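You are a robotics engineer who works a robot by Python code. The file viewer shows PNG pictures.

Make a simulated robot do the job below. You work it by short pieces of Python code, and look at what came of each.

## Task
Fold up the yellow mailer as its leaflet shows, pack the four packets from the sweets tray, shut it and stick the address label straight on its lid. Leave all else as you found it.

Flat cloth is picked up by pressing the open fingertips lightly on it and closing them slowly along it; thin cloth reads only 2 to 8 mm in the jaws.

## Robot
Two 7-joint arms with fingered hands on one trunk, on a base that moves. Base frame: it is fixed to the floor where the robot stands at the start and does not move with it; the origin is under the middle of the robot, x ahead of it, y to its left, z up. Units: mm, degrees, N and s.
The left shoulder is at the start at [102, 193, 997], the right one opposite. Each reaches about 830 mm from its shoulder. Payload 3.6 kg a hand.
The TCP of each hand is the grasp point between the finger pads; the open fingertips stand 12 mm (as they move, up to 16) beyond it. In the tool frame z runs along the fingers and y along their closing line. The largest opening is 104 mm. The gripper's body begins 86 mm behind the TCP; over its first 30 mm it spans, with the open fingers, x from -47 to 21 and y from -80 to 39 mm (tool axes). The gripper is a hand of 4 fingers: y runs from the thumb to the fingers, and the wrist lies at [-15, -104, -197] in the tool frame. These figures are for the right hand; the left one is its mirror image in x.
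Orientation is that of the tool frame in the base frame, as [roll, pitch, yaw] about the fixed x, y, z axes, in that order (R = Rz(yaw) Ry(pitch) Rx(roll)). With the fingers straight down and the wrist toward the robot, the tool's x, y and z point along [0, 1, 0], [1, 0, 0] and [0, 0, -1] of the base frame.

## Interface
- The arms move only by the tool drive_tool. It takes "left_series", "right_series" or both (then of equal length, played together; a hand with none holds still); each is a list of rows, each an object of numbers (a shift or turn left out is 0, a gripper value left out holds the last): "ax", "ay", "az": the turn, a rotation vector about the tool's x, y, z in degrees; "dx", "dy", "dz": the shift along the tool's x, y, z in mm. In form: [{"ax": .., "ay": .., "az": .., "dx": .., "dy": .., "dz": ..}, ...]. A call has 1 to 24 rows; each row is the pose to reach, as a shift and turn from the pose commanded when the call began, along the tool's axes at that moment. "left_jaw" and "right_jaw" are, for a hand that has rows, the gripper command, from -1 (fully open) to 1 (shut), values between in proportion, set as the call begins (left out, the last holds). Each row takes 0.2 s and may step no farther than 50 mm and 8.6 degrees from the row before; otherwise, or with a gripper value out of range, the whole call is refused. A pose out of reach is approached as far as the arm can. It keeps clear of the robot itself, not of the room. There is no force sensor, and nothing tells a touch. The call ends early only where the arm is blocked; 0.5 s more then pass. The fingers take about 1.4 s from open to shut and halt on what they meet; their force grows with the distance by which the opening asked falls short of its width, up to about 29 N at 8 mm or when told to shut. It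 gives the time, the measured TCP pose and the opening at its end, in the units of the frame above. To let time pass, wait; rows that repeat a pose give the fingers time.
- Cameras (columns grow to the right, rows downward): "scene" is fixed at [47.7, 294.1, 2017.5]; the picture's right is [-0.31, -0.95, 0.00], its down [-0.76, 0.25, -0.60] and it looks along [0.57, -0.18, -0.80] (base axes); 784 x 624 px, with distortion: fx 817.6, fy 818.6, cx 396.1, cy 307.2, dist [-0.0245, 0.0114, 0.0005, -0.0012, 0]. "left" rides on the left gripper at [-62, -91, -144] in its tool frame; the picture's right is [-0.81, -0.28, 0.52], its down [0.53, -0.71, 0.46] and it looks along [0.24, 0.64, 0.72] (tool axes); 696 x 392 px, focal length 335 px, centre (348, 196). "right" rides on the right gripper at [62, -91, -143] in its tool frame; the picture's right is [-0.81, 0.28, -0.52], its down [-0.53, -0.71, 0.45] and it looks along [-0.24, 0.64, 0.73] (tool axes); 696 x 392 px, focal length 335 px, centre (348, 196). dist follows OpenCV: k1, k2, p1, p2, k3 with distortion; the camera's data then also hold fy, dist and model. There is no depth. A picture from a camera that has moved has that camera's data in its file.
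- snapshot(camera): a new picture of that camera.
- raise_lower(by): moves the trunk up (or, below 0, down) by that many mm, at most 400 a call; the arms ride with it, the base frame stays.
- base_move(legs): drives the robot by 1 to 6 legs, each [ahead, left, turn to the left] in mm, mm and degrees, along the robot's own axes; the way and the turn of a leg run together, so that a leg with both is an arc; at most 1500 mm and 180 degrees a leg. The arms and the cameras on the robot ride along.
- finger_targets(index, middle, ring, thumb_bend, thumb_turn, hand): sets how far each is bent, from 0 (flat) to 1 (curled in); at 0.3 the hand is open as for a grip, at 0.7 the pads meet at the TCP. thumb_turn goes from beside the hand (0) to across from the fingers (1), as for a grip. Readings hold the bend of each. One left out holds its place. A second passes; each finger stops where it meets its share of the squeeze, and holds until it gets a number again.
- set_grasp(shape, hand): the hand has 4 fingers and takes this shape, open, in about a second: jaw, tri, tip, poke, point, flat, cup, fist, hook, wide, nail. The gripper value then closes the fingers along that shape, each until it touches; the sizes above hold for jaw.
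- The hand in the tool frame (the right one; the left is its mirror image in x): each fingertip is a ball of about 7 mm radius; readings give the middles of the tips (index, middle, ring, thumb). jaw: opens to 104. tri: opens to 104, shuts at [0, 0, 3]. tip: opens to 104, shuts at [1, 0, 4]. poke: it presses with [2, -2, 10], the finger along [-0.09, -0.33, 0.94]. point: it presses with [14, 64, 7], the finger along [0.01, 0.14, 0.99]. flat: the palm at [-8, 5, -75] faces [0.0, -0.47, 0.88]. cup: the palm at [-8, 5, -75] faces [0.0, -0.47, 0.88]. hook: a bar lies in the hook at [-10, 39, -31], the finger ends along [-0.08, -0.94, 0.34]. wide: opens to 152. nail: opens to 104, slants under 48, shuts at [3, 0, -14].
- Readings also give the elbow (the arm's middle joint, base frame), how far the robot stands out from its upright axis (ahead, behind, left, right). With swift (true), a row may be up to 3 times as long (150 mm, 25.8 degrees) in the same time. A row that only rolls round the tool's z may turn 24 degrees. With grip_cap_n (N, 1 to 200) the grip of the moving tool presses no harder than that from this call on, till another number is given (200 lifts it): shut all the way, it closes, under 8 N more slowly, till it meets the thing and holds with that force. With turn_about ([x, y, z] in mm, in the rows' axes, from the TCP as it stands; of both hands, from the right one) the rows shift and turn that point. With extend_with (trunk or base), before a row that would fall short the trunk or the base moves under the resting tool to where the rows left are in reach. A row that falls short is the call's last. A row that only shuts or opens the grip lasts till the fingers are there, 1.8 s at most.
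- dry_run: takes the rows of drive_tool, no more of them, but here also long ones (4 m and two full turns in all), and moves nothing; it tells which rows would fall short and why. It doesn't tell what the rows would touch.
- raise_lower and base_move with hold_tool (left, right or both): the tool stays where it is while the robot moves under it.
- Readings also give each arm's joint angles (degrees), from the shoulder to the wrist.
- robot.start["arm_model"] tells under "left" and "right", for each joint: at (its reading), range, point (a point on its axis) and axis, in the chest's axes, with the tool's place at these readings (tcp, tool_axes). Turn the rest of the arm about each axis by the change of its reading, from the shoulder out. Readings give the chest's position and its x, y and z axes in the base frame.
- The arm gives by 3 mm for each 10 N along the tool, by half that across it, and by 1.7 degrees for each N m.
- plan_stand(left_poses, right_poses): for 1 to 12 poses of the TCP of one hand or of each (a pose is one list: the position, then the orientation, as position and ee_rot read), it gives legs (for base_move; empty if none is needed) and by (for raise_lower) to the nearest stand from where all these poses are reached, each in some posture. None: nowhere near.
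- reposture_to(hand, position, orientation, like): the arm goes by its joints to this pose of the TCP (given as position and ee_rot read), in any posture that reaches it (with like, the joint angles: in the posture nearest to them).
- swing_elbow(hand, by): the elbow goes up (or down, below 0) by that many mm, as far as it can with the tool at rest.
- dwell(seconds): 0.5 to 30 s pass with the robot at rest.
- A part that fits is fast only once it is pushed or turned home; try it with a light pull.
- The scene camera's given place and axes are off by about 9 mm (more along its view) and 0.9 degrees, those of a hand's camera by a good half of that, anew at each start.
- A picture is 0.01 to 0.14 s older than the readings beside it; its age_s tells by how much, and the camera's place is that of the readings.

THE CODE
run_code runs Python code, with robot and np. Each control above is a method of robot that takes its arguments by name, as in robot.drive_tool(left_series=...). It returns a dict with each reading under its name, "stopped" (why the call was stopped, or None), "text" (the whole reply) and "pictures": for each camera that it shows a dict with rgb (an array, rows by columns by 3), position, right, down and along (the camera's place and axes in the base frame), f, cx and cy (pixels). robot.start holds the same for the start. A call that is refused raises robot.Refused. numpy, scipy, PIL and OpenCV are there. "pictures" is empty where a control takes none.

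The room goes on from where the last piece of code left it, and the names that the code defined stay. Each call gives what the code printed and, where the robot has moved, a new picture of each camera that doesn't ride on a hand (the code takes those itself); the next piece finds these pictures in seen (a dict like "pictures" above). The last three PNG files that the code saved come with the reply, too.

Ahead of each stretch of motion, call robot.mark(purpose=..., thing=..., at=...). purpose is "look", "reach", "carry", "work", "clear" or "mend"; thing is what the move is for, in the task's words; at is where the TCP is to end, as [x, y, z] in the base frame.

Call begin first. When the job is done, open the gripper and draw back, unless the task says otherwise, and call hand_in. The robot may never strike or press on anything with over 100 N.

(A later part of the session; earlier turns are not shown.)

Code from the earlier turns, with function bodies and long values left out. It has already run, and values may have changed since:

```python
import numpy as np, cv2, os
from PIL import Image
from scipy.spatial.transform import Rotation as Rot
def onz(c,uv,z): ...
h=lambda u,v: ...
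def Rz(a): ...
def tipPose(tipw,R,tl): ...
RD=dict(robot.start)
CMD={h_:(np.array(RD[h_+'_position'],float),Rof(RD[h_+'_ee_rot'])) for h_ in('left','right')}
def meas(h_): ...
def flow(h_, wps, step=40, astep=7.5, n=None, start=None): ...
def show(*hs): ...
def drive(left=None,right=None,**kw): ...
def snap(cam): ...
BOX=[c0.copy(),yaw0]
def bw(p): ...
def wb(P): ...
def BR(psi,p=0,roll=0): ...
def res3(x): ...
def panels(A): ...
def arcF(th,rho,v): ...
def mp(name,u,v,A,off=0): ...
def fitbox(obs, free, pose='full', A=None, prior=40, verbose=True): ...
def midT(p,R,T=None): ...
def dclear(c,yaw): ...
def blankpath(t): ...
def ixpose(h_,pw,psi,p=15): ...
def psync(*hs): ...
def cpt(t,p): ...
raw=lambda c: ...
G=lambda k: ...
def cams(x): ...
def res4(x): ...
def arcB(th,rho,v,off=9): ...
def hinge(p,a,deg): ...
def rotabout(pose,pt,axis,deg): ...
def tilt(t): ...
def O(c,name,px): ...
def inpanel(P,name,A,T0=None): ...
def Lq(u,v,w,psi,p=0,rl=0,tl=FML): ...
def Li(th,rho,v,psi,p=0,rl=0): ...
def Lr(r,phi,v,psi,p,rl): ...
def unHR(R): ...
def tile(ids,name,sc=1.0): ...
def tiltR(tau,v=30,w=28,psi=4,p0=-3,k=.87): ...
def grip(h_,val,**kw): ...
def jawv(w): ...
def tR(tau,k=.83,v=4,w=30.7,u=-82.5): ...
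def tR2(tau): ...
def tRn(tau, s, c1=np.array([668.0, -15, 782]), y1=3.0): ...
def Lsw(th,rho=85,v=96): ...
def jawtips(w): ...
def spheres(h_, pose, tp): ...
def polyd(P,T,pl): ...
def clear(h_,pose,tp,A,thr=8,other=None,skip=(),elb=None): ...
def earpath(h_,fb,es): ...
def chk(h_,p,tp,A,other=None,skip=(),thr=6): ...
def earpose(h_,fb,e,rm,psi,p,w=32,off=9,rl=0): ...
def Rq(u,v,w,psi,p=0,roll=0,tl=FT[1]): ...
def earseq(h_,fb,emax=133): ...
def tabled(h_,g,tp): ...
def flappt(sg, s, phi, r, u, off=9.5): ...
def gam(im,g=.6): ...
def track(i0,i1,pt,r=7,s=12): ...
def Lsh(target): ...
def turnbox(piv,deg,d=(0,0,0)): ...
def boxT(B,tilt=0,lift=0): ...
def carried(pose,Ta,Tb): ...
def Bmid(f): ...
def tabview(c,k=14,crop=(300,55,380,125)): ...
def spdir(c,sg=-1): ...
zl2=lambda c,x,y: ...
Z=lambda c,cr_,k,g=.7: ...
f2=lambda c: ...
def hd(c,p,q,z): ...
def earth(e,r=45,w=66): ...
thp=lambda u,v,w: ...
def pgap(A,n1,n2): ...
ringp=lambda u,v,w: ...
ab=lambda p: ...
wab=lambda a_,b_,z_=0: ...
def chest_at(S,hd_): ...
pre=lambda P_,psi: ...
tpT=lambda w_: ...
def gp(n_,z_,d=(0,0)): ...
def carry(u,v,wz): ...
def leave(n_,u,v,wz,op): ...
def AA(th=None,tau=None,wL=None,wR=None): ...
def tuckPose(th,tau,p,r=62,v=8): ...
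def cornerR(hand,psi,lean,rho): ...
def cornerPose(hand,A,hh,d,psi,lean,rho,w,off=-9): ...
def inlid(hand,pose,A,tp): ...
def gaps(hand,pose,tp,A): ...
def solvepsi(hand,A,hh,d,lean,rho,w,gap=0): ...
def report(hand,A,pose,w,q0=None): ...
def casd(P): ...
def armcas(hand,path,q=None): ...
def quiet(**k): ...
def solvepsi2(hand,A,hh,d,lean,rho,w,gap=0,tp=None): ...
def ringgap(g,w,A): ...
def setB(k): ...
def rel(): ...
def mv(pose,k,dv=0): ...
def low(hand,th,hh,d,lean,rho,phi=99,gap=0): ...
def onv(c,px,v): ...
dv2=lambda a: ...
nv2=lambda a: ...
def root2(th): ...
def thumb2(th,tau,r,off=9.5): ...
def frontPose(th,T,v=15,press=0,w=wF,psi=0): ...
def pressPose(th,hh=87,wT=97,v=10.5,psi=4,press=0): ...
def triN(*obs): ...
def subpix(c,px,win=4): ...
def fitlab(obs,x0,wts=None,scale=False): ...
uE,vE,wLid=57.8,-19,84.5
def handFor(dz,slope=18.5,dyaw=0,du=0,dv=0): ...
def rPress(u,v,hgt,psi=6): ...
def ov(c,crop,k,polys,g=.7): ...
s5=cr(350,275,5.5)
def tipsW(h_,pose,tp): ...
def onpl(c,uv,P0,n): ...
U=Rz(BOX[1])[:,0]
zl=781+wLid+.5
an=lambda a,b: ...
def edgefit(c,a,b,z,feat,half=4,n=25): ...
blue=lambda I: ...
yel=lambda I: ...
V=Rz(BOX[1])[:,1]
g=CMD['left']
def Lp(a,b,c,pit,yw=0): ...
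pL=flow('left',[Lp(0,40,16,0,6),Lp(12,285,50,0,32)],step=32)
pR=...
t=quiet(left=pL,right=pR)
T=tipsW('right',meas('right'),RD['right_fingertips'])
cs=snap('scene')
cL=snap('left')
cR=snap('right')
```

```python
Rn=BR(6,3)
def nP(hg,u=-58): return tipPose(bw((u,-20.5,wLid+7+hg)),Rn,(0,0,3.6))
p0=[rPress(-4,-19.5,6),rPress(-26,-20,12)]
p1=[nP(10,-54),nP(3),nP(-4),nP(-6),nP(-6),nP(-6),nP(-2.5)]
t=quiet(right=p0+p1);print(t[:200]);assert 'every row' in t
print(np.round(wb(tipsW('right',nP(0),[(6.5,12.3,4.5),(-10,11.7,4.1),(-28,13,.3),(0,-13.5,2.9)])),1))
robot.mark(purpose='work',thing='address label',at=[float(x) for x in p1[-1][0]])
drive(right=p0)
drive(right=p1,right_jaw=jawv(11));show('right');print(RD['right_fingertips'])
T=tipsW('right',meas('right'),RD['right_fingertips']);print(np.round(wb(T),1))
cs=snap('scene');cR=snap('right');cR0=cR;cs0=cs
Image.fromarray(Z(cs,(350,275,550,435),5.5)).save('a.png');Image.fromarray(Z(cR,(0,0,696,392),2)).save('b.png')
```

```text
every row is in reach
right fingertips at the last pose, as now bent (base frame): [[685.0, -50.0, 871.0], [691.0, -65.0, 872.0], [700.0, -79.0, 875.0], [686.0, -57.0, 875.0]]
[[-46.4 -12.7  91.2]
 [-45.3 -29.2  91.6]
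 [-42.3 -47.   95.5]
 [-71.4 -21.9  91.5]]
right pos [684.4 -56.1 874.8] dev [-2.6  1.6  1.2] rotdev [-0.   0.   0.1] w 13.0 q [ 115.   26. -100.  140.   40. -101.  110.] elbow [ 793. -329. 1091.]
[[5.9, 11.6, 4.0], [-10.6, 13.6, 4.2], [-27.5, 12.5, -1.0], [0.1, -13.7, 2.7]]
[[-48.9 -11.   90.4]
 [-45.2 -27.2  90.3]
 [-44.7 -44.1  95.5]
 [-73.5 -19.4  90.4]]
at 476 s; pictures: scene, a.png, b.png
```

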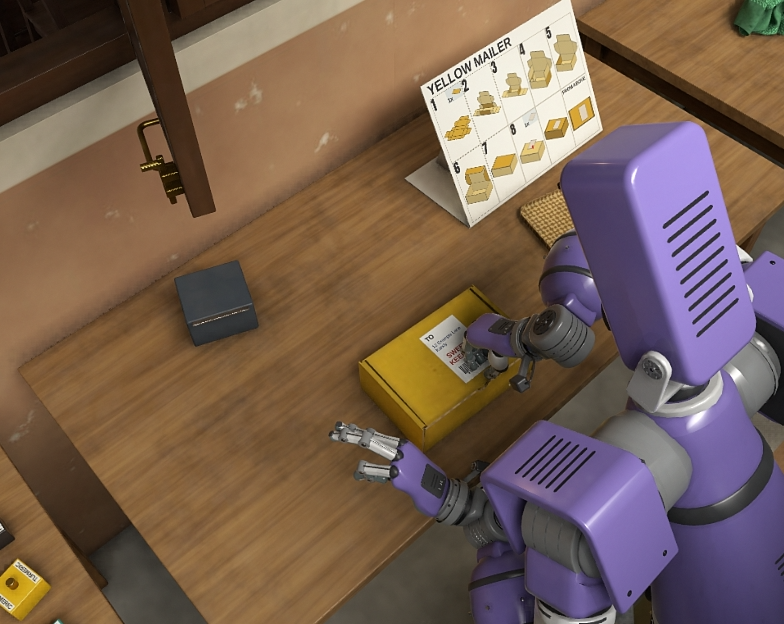

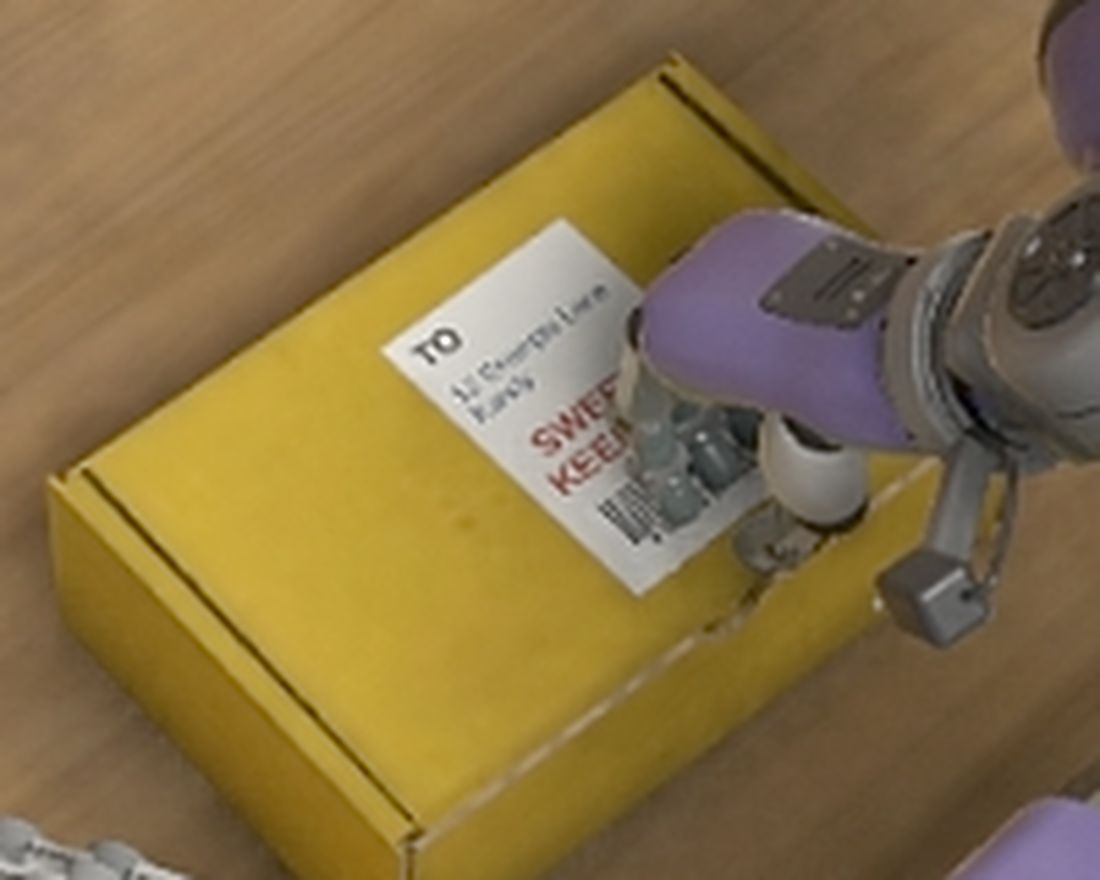

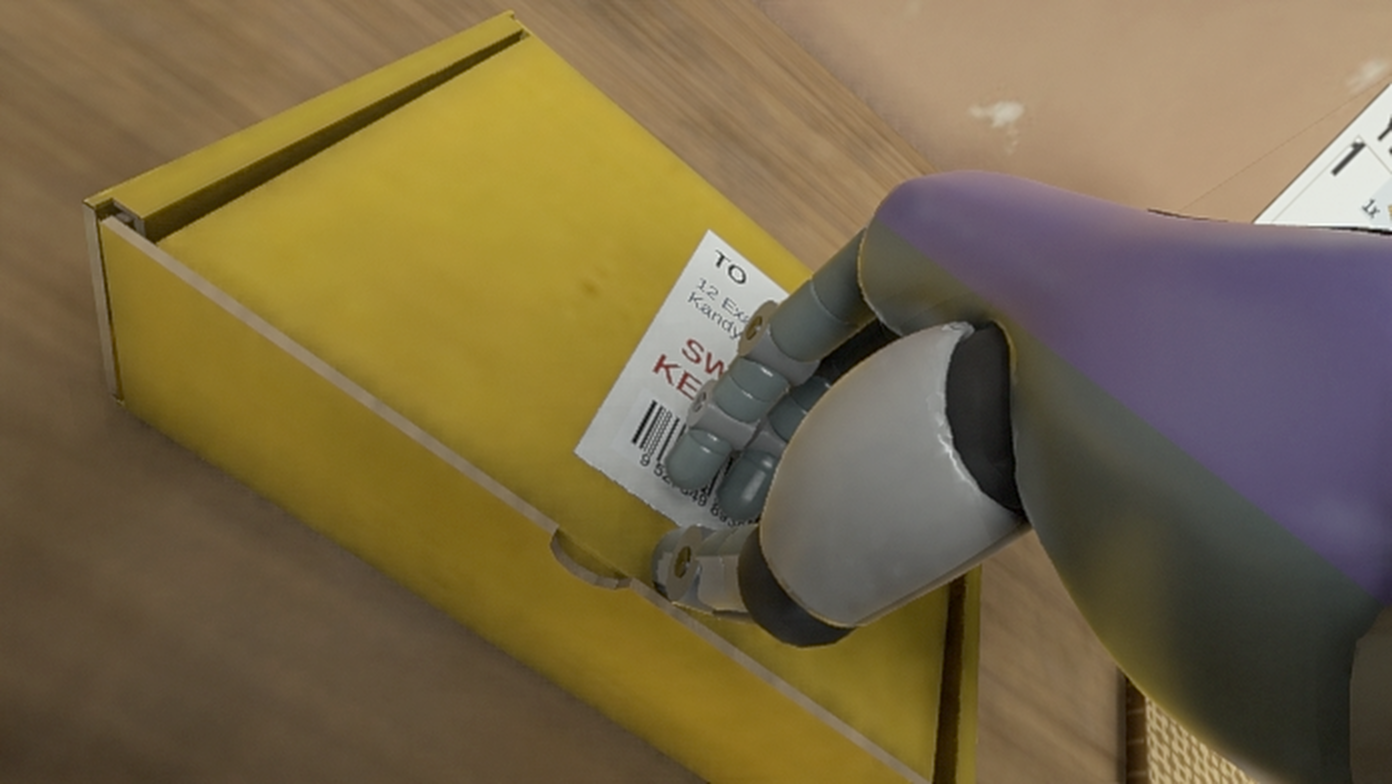

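```python
robot.mark(purpose='work',thing='address label',at=[float(x) for x in nP(-3.5)[0]])
drive(right=[nP(-3.5),nP(-3.5)],right_jaw=jawv(21));show('right');print(RD['right_fingertips'])
T=tipsW('right',meas('right'),RD['right_fingertips']);print(np.round(wb(T),1))
cs=snap('scene');cR=snap('right')
for c in(cs0,cs):
    print('label front',edgefit(c,s5(650,588),s5(715,537),zl,blue,2.5),'far',edgefit(c,s5(395,340),s5(550,225),zl,blue,2.5),'left',edgefit(c,s5(395,362),s5(625,583),zl,blue,2.5),'box back',edgefit(c,s5(90,455),s5(600,112),zl,yel,2.5))
Image.fromarray(Z(cR,(0,0,696,392),2)).save('b.png')
```

```text
right pos [685.3 -56.1 873.7] dev [-1.7  1.6  1.1] rotdev [-0.   0.   0.1] w 23.3 q [ 115.   26. -100.  140.   40. -101.  110.] elbow [ 790. -329. 1092.]
[[5.5, 17.3, 3.5], [-10.9, 16.9, 3.9], [-27.3, 18.4, -0.2], [-0.3, -19.3, 2.5]]
[[-42.4 -11.1  90.1]
 [-41.1 -27.4  89.7]
 [-38.  -43.6  93.9]
 [-78.2 -20.8  89.2]]
label front (np.float64(1.68), array([-61. ,   1.1]), 0.15) far (np.float64(1.57), array([ 54.7, -17.2]), 0.06) left (np.float64(1.03), array([-4.8, 20.2]), 0.09) box back (np.float64(-0.03), array([79.4, 12.5]), 0.13)
label front (np.float64(1.6), array([-61.1,   1.1]), 0.06) far (np.float64(1.52), array([ 54.5, -17.2]), 0.07) left (np.float64(1.03), array([-4.8, 20.2]), 0.06) box back (np.float64(-0.06), array([79.2, 12.5]), 0.16)
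at 477 s; pictures: scene, b.png
```

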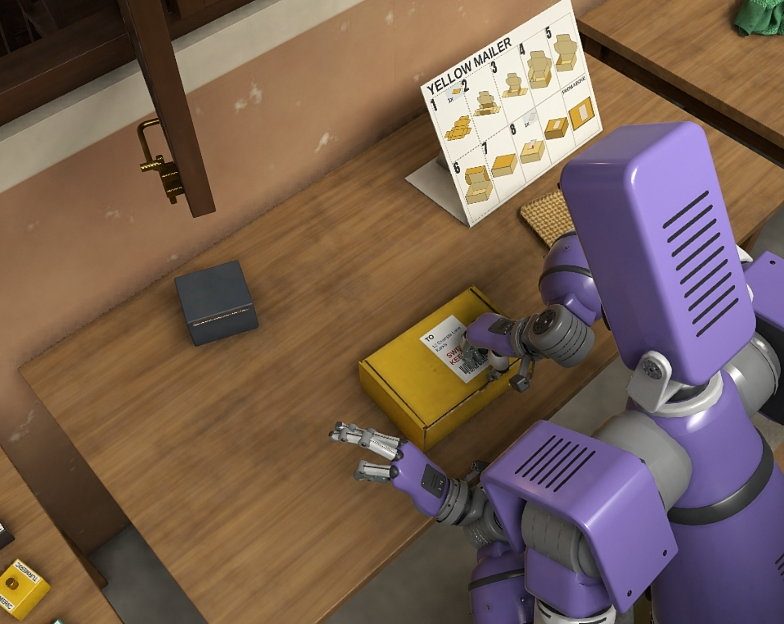

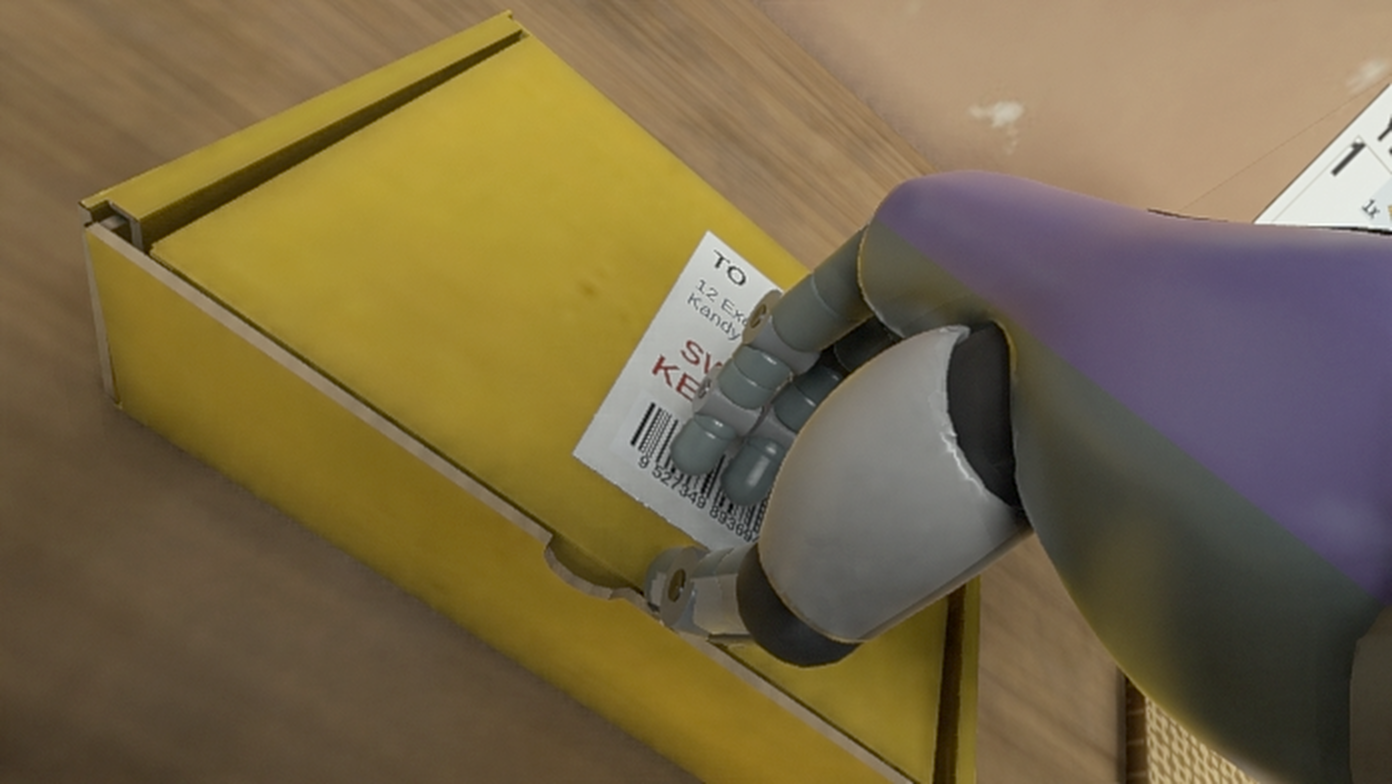

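```python
p=[nP(4,-57),nP(18,-52)]
t=quiet(right=p);print(t[:200]);assert 'every row' in t
robot.mark(purpose='clear',thing='yellow mailer',at=[float(x) for x in p[-1][0]])
drive(right=p);show('right')
cR1=cR;cs=snap('scene');cR=snap('right')
Image.fromarray(Z(cs,(350,275,550,455),5.5)).save('a.png');Image.fromarray(Z(cR,(0,0,696,392),2)).save('b.png')
```

```text
every row is in reach
right fingertips at the last pose, as now bent (base frame): [[703.0, -41.0, 892.0], [711.0, -56.0, 892.0], [719.0, -70.0, 896.0], [674.0, -63.0, 891.0]]
right pos [690.1 -53.  895.1] dev [-2.5  2.5  1. ] rotdev [-0.   0.1  0.1] w 20.0 q [ 117.   27.  -96.  140.   44. -102.  108.] elbow [ 790. -329. 1105.]
at 480 s; pictures: scene, a.png, b.png
```

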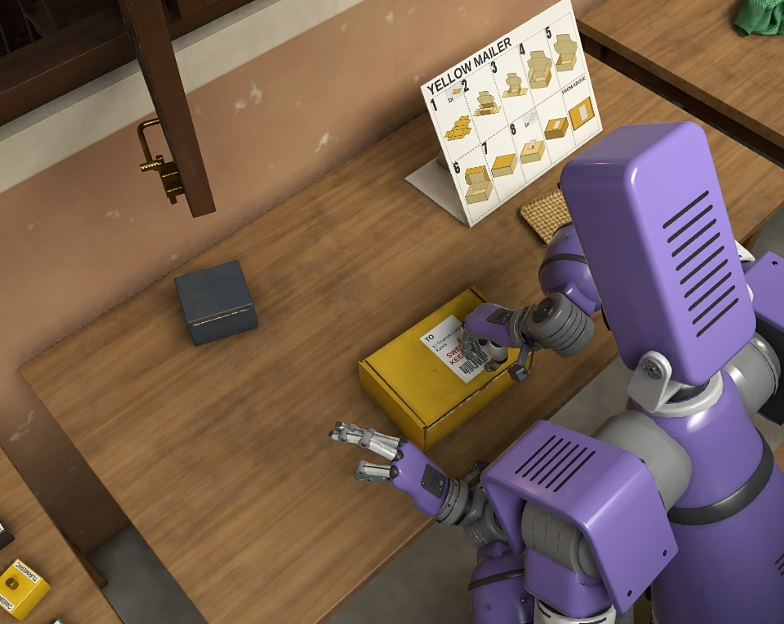

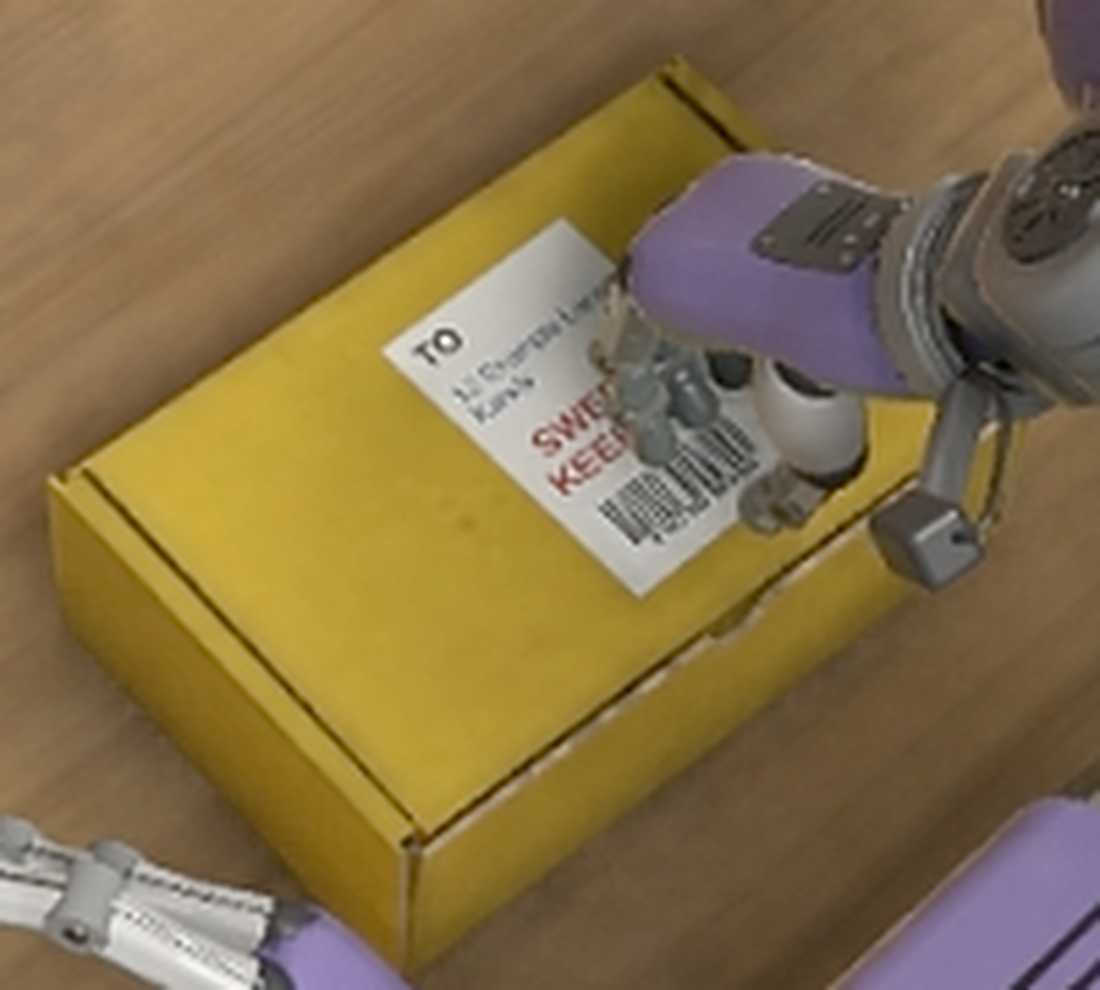

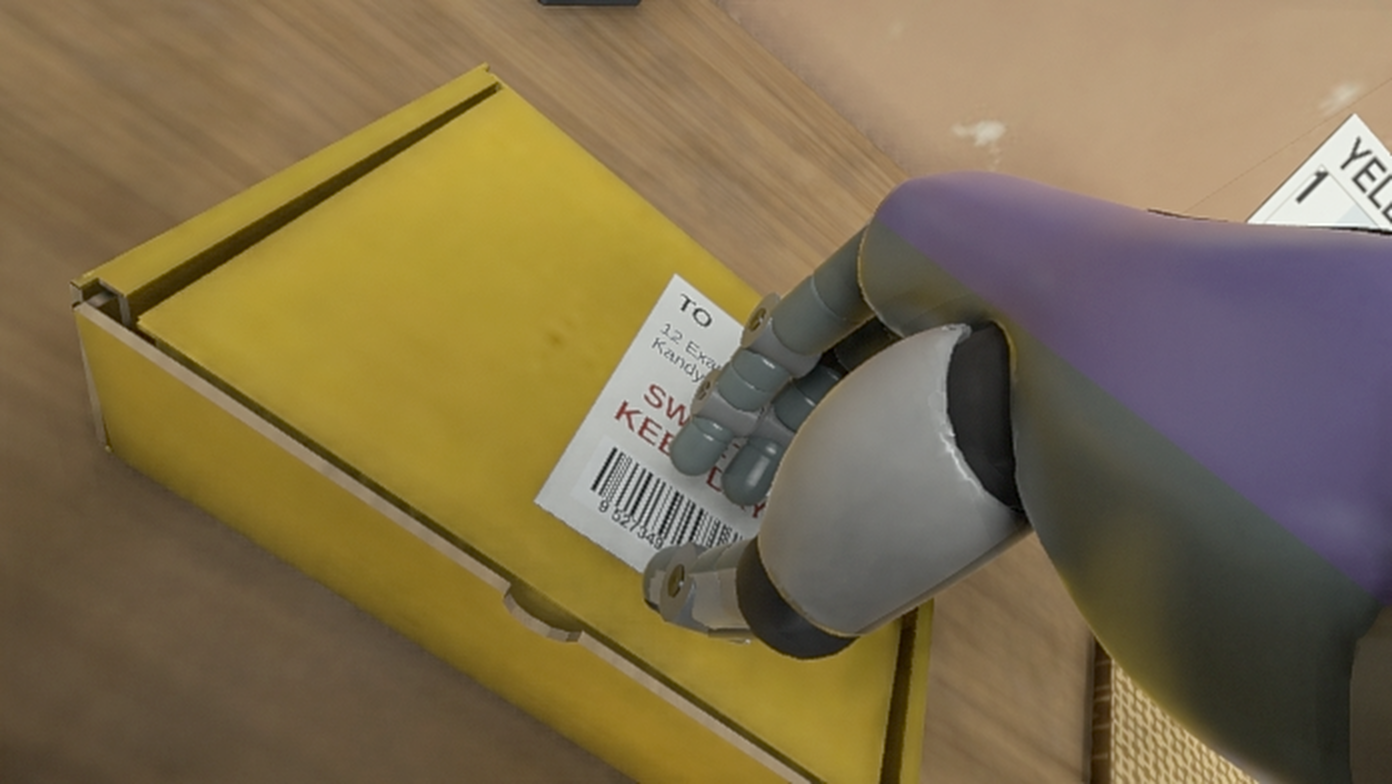

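```python
zt=781+wLid
for nm,c,pts in(('before',cR0,((112,225),(545,528),(640,594),(905,775))),('now',cR,((82,313),(498,589),(590,643),(785,775)))):
    print(nm,[np.round(wb(onz(c,h(*p),zt)),1) for p in pts])
print('before',edgefit(cR0,h(150,254),h(520,512),zt,yel,2.5),'now',edgefit(cR,h(130,346),h(480,579),zt,yel,2.5))
psync('right')
Wd=90;tp90=np.array([[6,52,3.6],[-11,52,4.2],[-28,53,0],[0,-53,2.5]])
Rw=BR(0,7.5)
def wP(hg,du=0): return tipPose(bw((-96+du,-34,79.5+hg)),Rw,tp90[3])
print(np.round(wb(tipsW('right',wP(0),tp90)),1))
p=flow('right',[wP(19)],n=5)+[wP(10),wP(2),wP(-1.5)]
print(quiet(right=p)[:300])
```

```text
before [array([-82. , 118.7,  84.5]), array([-82.8,  11.9,  84.5]), array([-82.9, -15.6,  84.5]), array([ -82.5, -102.4,   84.5])]
now [array([-85.7, 120.4,  84.5]), array([-86.1,  12.8,  84.5]), array([-84.8, -14.2,  84.5]), array([-85.5, -79.6,  84.5])]
before (np.float64(-0.07), array([-83.2,  65.8]), 0.04) now (np.float64(-0.08), array([-86.3,  64.9]), 0.04)
[[  8.2 -28.   92.1]
 [  8.3 -45.   91.5]
 [  8.8 -62.   95.8]
 [-96.  -34.   79.5]]
every row is in reach
right fingertips at the last pose, as now bent (base frame): [[720.0, -54.0, 867.0], [726.0, -70.0, 867.0], [732.0, -85.0, 871.0], [690.0, -73.0, 863.0]]
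at 482 s; pictures: scene
```

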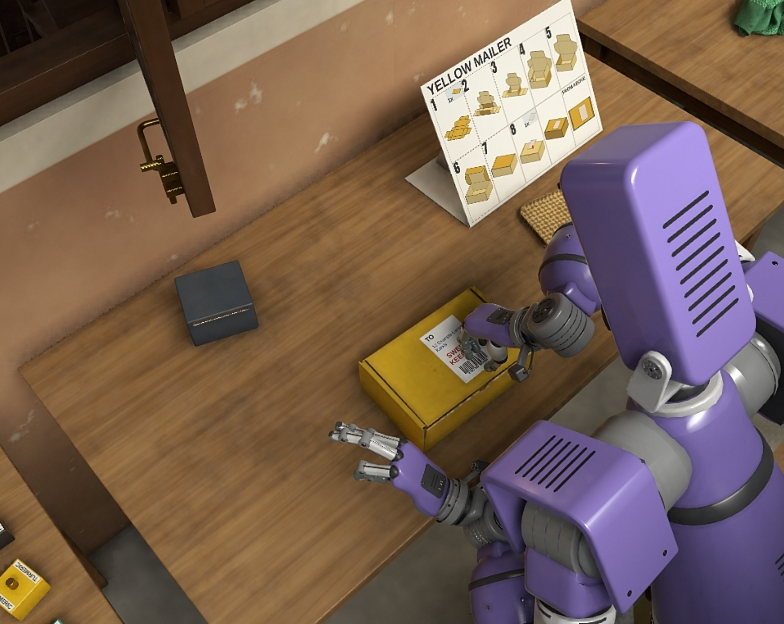

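```python
p=flow('right',[wP(18,-2)],n=5)+[wP(14,-2),wP(7,-2),wP(1,-2),wP(-2,-2)]
assert 'every row' in quiet(right=p)
robot.mark(purpose='mend',thing='front wall of the yellow mailer',at=[float(x) for x in p[-1][0]])
drive(right=p,right_jaw=jawv(90));show('right');print(RD['right_fingertips'])
T=tipsW('right',meas('right'),RD['right_fingertips']);print(np.round(wb(T),1))
cs=snap('scene');cR=snap('right');cs0=cs
Image.fromarray(Z(cs,(350,275,550,455),5.5)).save('a.png');Image.fromarray(Z(cR,(0,0,696,392),2)).save('b.png')
```

```text
right pos [701.9 -65.3 868.6] dev [-1.5  0.5  0.7] rotdev [-0.2 -0.2  0. ] w 91.7 q [ 113.   26. -103.  140.   34. -106.  115.] elbow [ 788. -330. 1085.]
[[5.7, 51.5, 4.1], [-11.4, 51.6, 4.2], [-26.3, 52.9, 1.2], [-0.1, -53.2, 2.5]]
[[  4.5 -27.3  90.3]
 [  4.7 -44.4  90.3]
 [  5.6 -59.3  93.5]
 [-99.4 -33.1  78.1]]
at 486 s; pictures: scene, a.png, b.png
```

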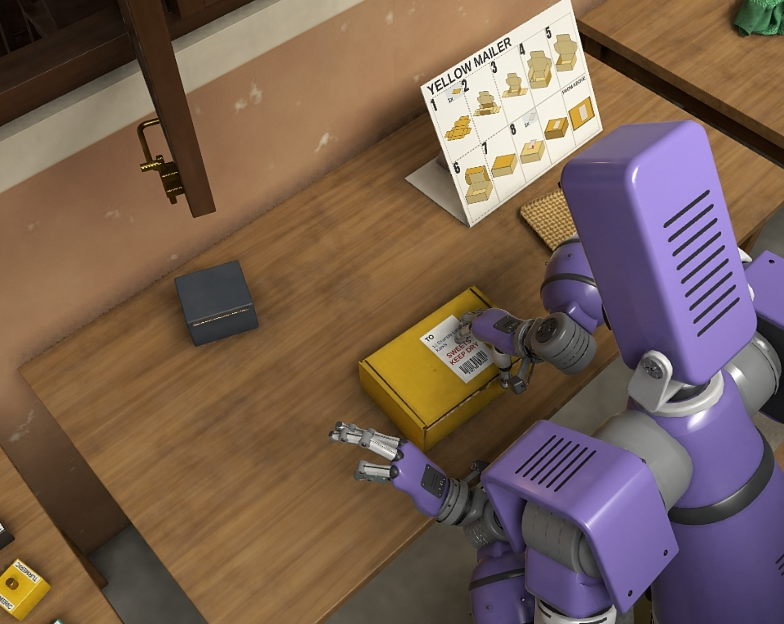

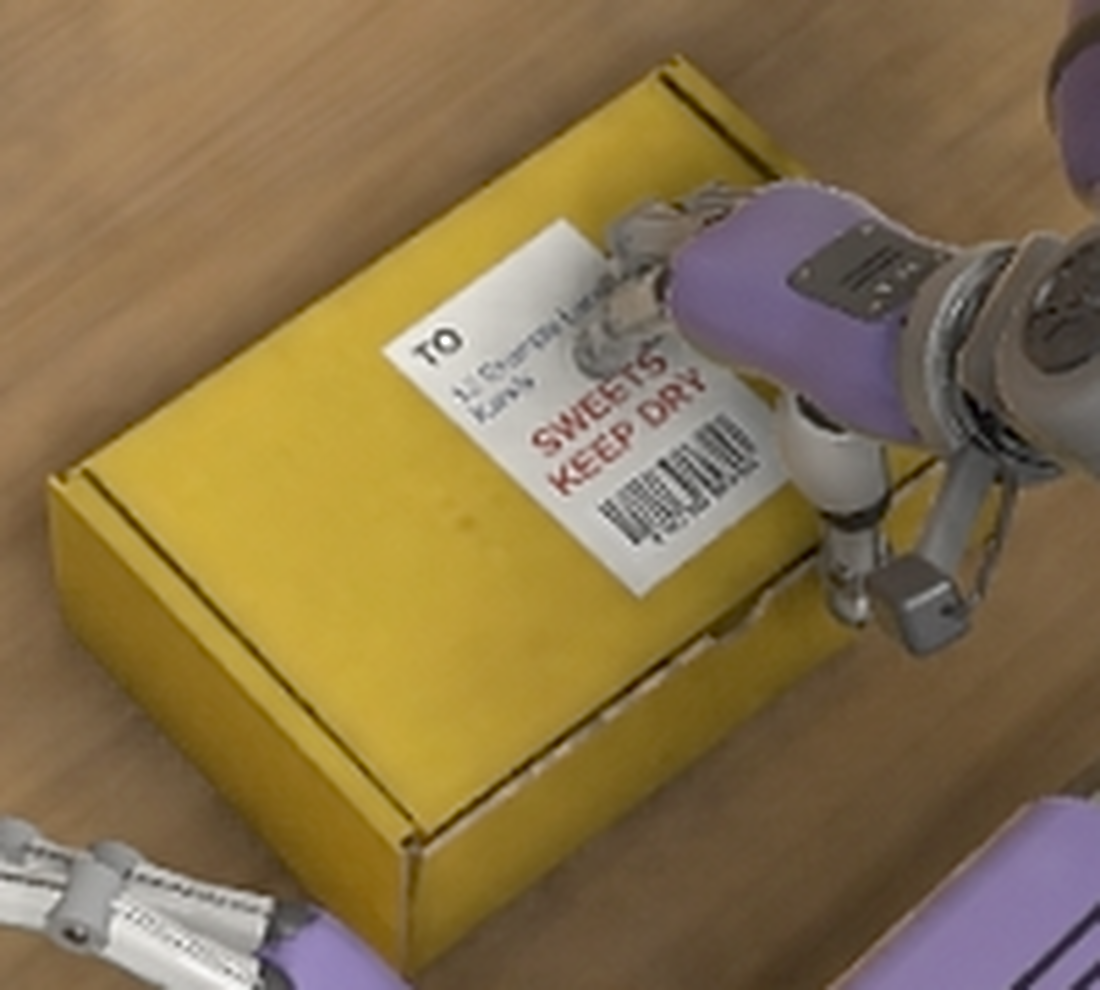

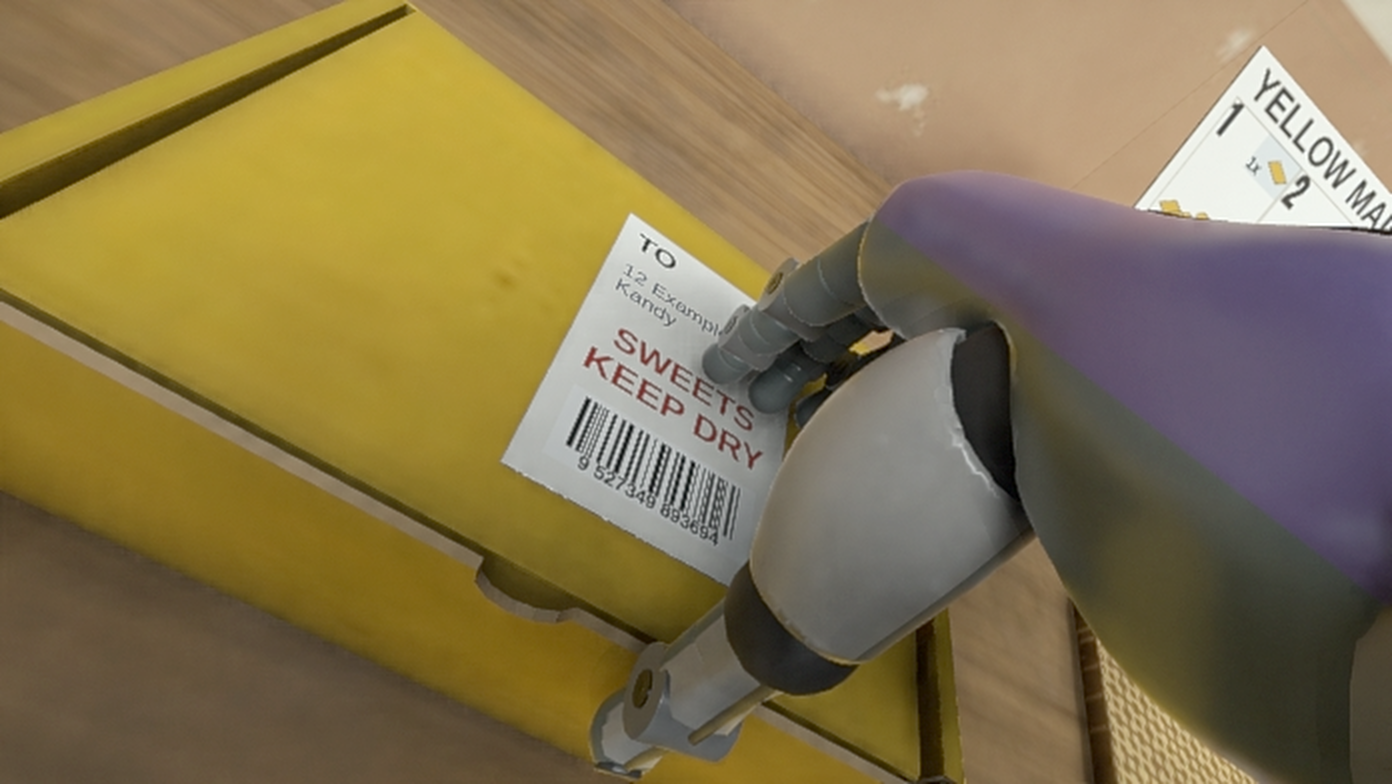

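```python
p=[wP(-4.5,0),wP(-4.5,2),wP(-4.5,2)]
assert 'every row' in quiet(right=p)
robot.mark(purpose='mend',thing='front wall of the yellow mailer',at=[float(x) for x in p[-1][0]])
drive(right=p,right_jaw=jawv(74));show('right');print(RD['right_fingertips'])
T=tipsW('right',meas('right'),RD['right_fingertips']);print(np.round(wb(T),1))
cs=snap('scene');cR=snap('right')
for c in(cs0,cs):
    print('label front',edgefit(c,s5(650,588),s5(715,537),zl,blue,2.5),'far',edgefit(c,s5(395,340),s5(550,225),zl,blue,2.5),'left',edgefit(c,s5(395,362),s5(625,583),zl,blue,2.5),'box back',edgefit(c,s5(90,455),s5(600,112),zl,yel,2.5))
Image.fromarray(Z(cs,(350,275,550,455),5.5)).save('a.png');Image.fromarray(Z(cR,(0,0,696,392),2)).save('b.png')
```

```text
right pos [704.1 -64.1 868.7] dev [-3.1  0.2  3.3] rotdev [ 0.4 -0.5  0.1] w 77.8 q [ 113.   27. -103.  140.   33. -106.  115.] elbow [ 791. -333. 1086.]
[[5.7, 43.6, 3.8], [-11.0, 46.1, 2.7], [-27.7, 42.5, 0.4], [-0.1, -43.3, 3.3]]
[[ -0.9 -26.9  90.1]
 [  1.5 -43.6  91.5]
 [ -2.4 -60.3  93.2]
 [-87.  -32.8  78.3]]
label front (np.float64(1.05), array([-61.1,   1.1]), 0.08) far (np.float64(1.49), array([ 54.5, -17.2]), 0.07) left (np.float64(1.04), array([-4.8, 20.2]), 0.07) box back (np.float64(-0.02), array([79.2, 12.5]), 0.13)
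label front (np.float64(1.44), array([-61.1,   1.1]), 0.09) far (np.float64(1.43), array([ 54.5, -17.2]), 0.08) left (np.float64(1.0), array([-4.8, 20.2]), 0.07) box back (np.float64(-0.04), array([79.3, 12.5]), 0.13)
at 489 s; pictures: scene, a.png, b.png
```

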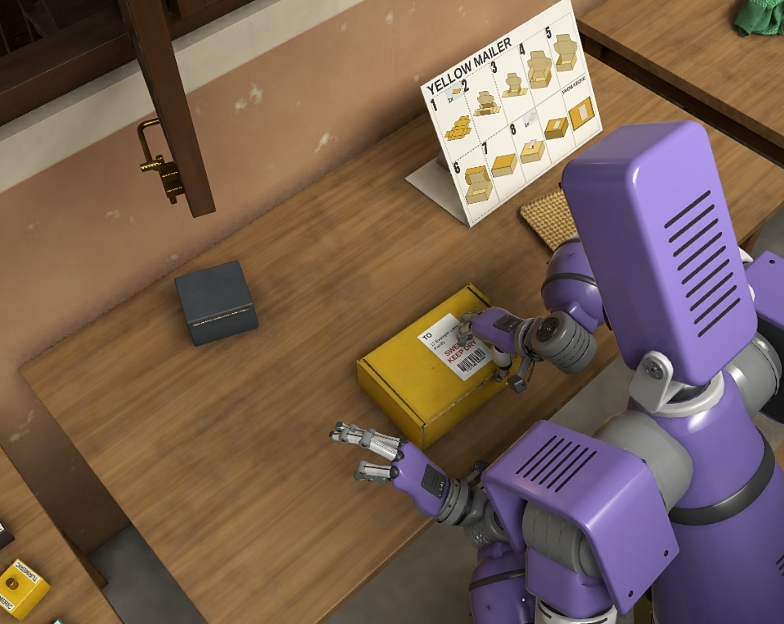

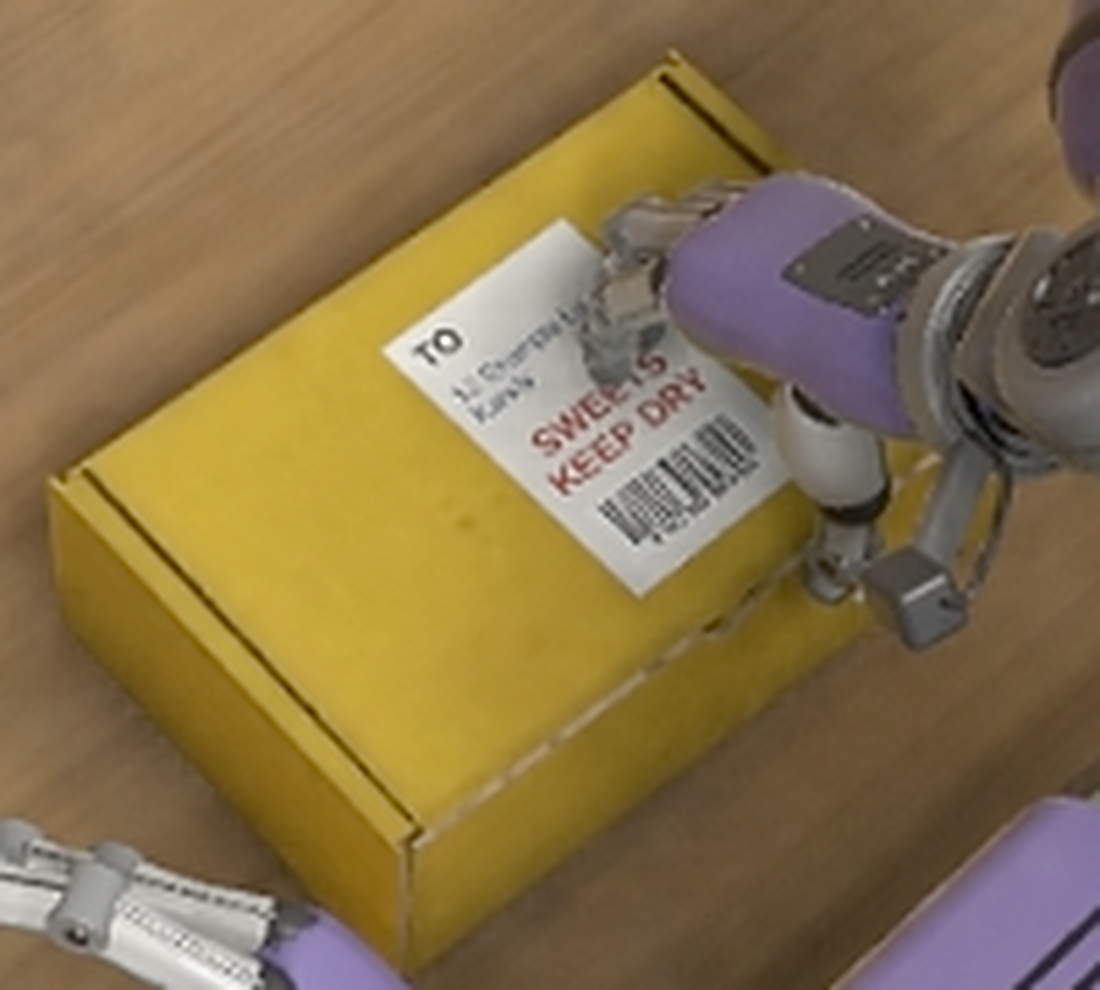

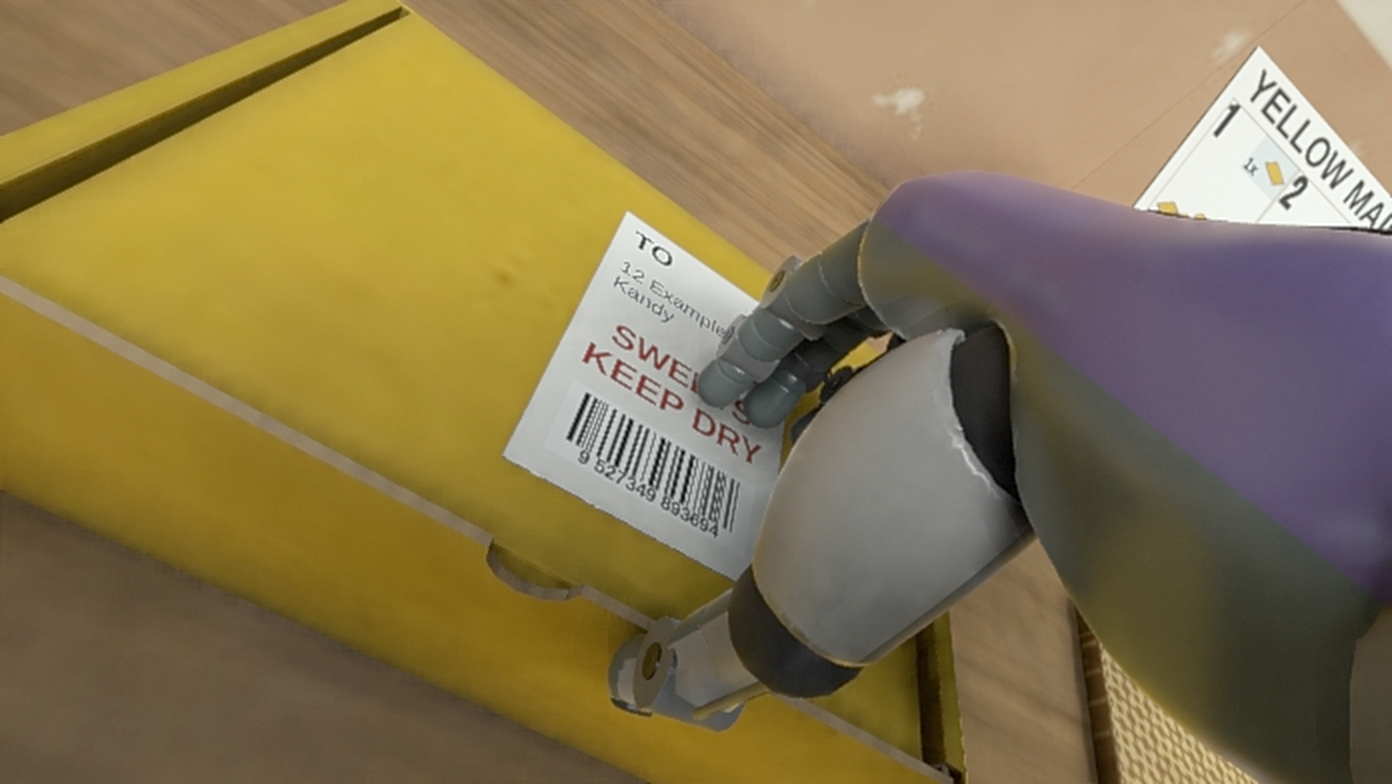

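```python
g=CMD['right']
def Rp(a,b,c,psi,pp): return (g[0]+U*a+V*b+np.array([0,0,c]),BR(psi,pp))
for cand in [(40,-60,130,0,7.5),(50,-120,140,-15,15),(40,-150,150,-30,25),(70,-100,140,-10,15),(20,-180,150,-45,30)]:
    p=[Rp(-1,0,5,0,7.5),Rp(0,0,16,0,7.5)]
    p=p+flow('right',[Rp(12,-8,50,cand[3]*.15,8+cand[4]*.1),Rp(*cand)],step=32,start=p[-1])
    print(cand,len(p),quiet(right=p)[:170].replace('\n',' | '),np.round(p[-1][0]))
print(RD['chest'] if 'chest' in RD else [k for k in RD])
```

```text
(40, -60, 130, 0, 7.5) 7 every row is in reach | right fingertips at the last pose, as now bent (base frame): [[806.0, -85.0, 997.0], [813.0, -101.0, 997.0], [817.0, -116.0, 1001.0], [725.0, -123.0 [ 766. -106.  995.]
(50, -120, 140, -15, 15) 8 right hand would fall short: row 8 (row 8: joint 4 at its end (1 is at the shoulder); short by 27.0 mm and 2.0 degrees; the last pose is in reach with the trunk moved by  [ 797. -158. 1005.]
(40, -150, 150, -30, 25) 9 right hand would fall short: row 8, 9 (row 8: joint 4 at its end (1 is at the shoulder); short by 24.0 mm and 3.0 degrees; the last pose is in reach with the trunk moved  [ 799. -190. 1015.]
(70, -100, 140, -10, 15) 8 every row is in reach | right fingertips at the last pose, as now bent (base frame): [[851.0, -119.0, 1013.0], [855.0, -136.0, 1013.0], [856.0, -152.0, 1017.0], [767.0, -14 [ 809. -132. 1005.]
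(20, -180, 150, -45, 30) 10 right hand would fall short: row 10 (row 10: joint 4, 6 at its end (1 is at the shoulder); short by 40.0 mm and 6.0 degrees; the last pose is in reach with the trunk move [ 791. -225. 1015.]
['stopped', 'text', 'time', 'left_position', 'left_ee_rot', 'left_gripper_width', 'left_shape', 'left_bend', 'left_fingertips', 'left_joint angles', 'left_elbow', 'right_position', 'right_ee_rot', 'right_gripper_width', 'right_shape', 'right_bend', 'right_fingertips', 'right_joint angles', 'right_elbow', 'trunk travel left (down, up)', 'robot x, y, heading', 'stands out', 'chest position', 'chest axes', 'pictures', 'arm_model', "left joints allow a turn about the tool's z of", "right joints allow a turn about the tool's z of", 'right hand out of reach, approached as far as the arm can', 'moved under the tool (ahead, left, up)']
at 492 s; pictures: scene
```

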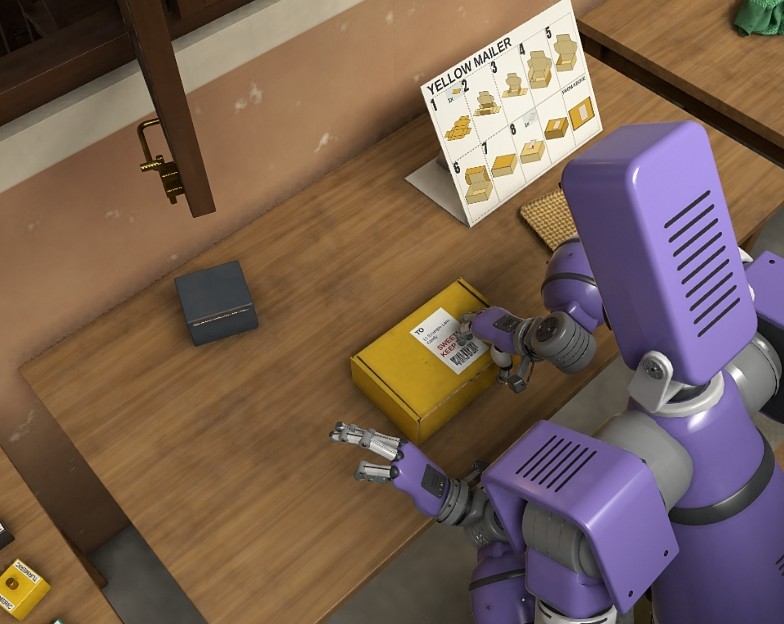

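```python
cand=(70,-90,140,-8,13)
p=[Rp(-1,0,7,0,7.5),Rp(0,0,20,0,7.5)]
p=p+flow('right',[Rp(12,-8,52,cand[3]*.15,8+cand[4]*.1),Rp(*cand)],step=32,start=p[-1])
robot.mark(purpose='clear',thing='yellow mailer',at=[float(x) for x in p[-1][0]])
drive(right=p,right_jaw=-1.);show()
cs=snap('scene');cR=snap('right');cL=snap('left');cs0=cs
Image.fromarray(Z(cs,(335,260,555,455),5)).save('a.png');Image.fromarray(Z(cR,(0,0,696,392),2)).save('b.png')
```

```text
left pos [560.  198.2 965.7] dev [-3.2 -2.5  1.8] rotdev [-0.3 -0.   0.1] w 97.9 q [ -3.  27. -18. 141.  77.  60. -89.] elbow [138.  57. 880.]
right pos [ 806.4 -123.  1005.7] dev [ 1.4 -0.1  0.3] rotdev [ 0.1 -0.2  0.1] w 102.9 q [ 131.   47.  -91.  140.   50. -100.  100.] elbow [ 779. -438. 1172.]
at 494 s; pictures: scene, a.png, b.png
```

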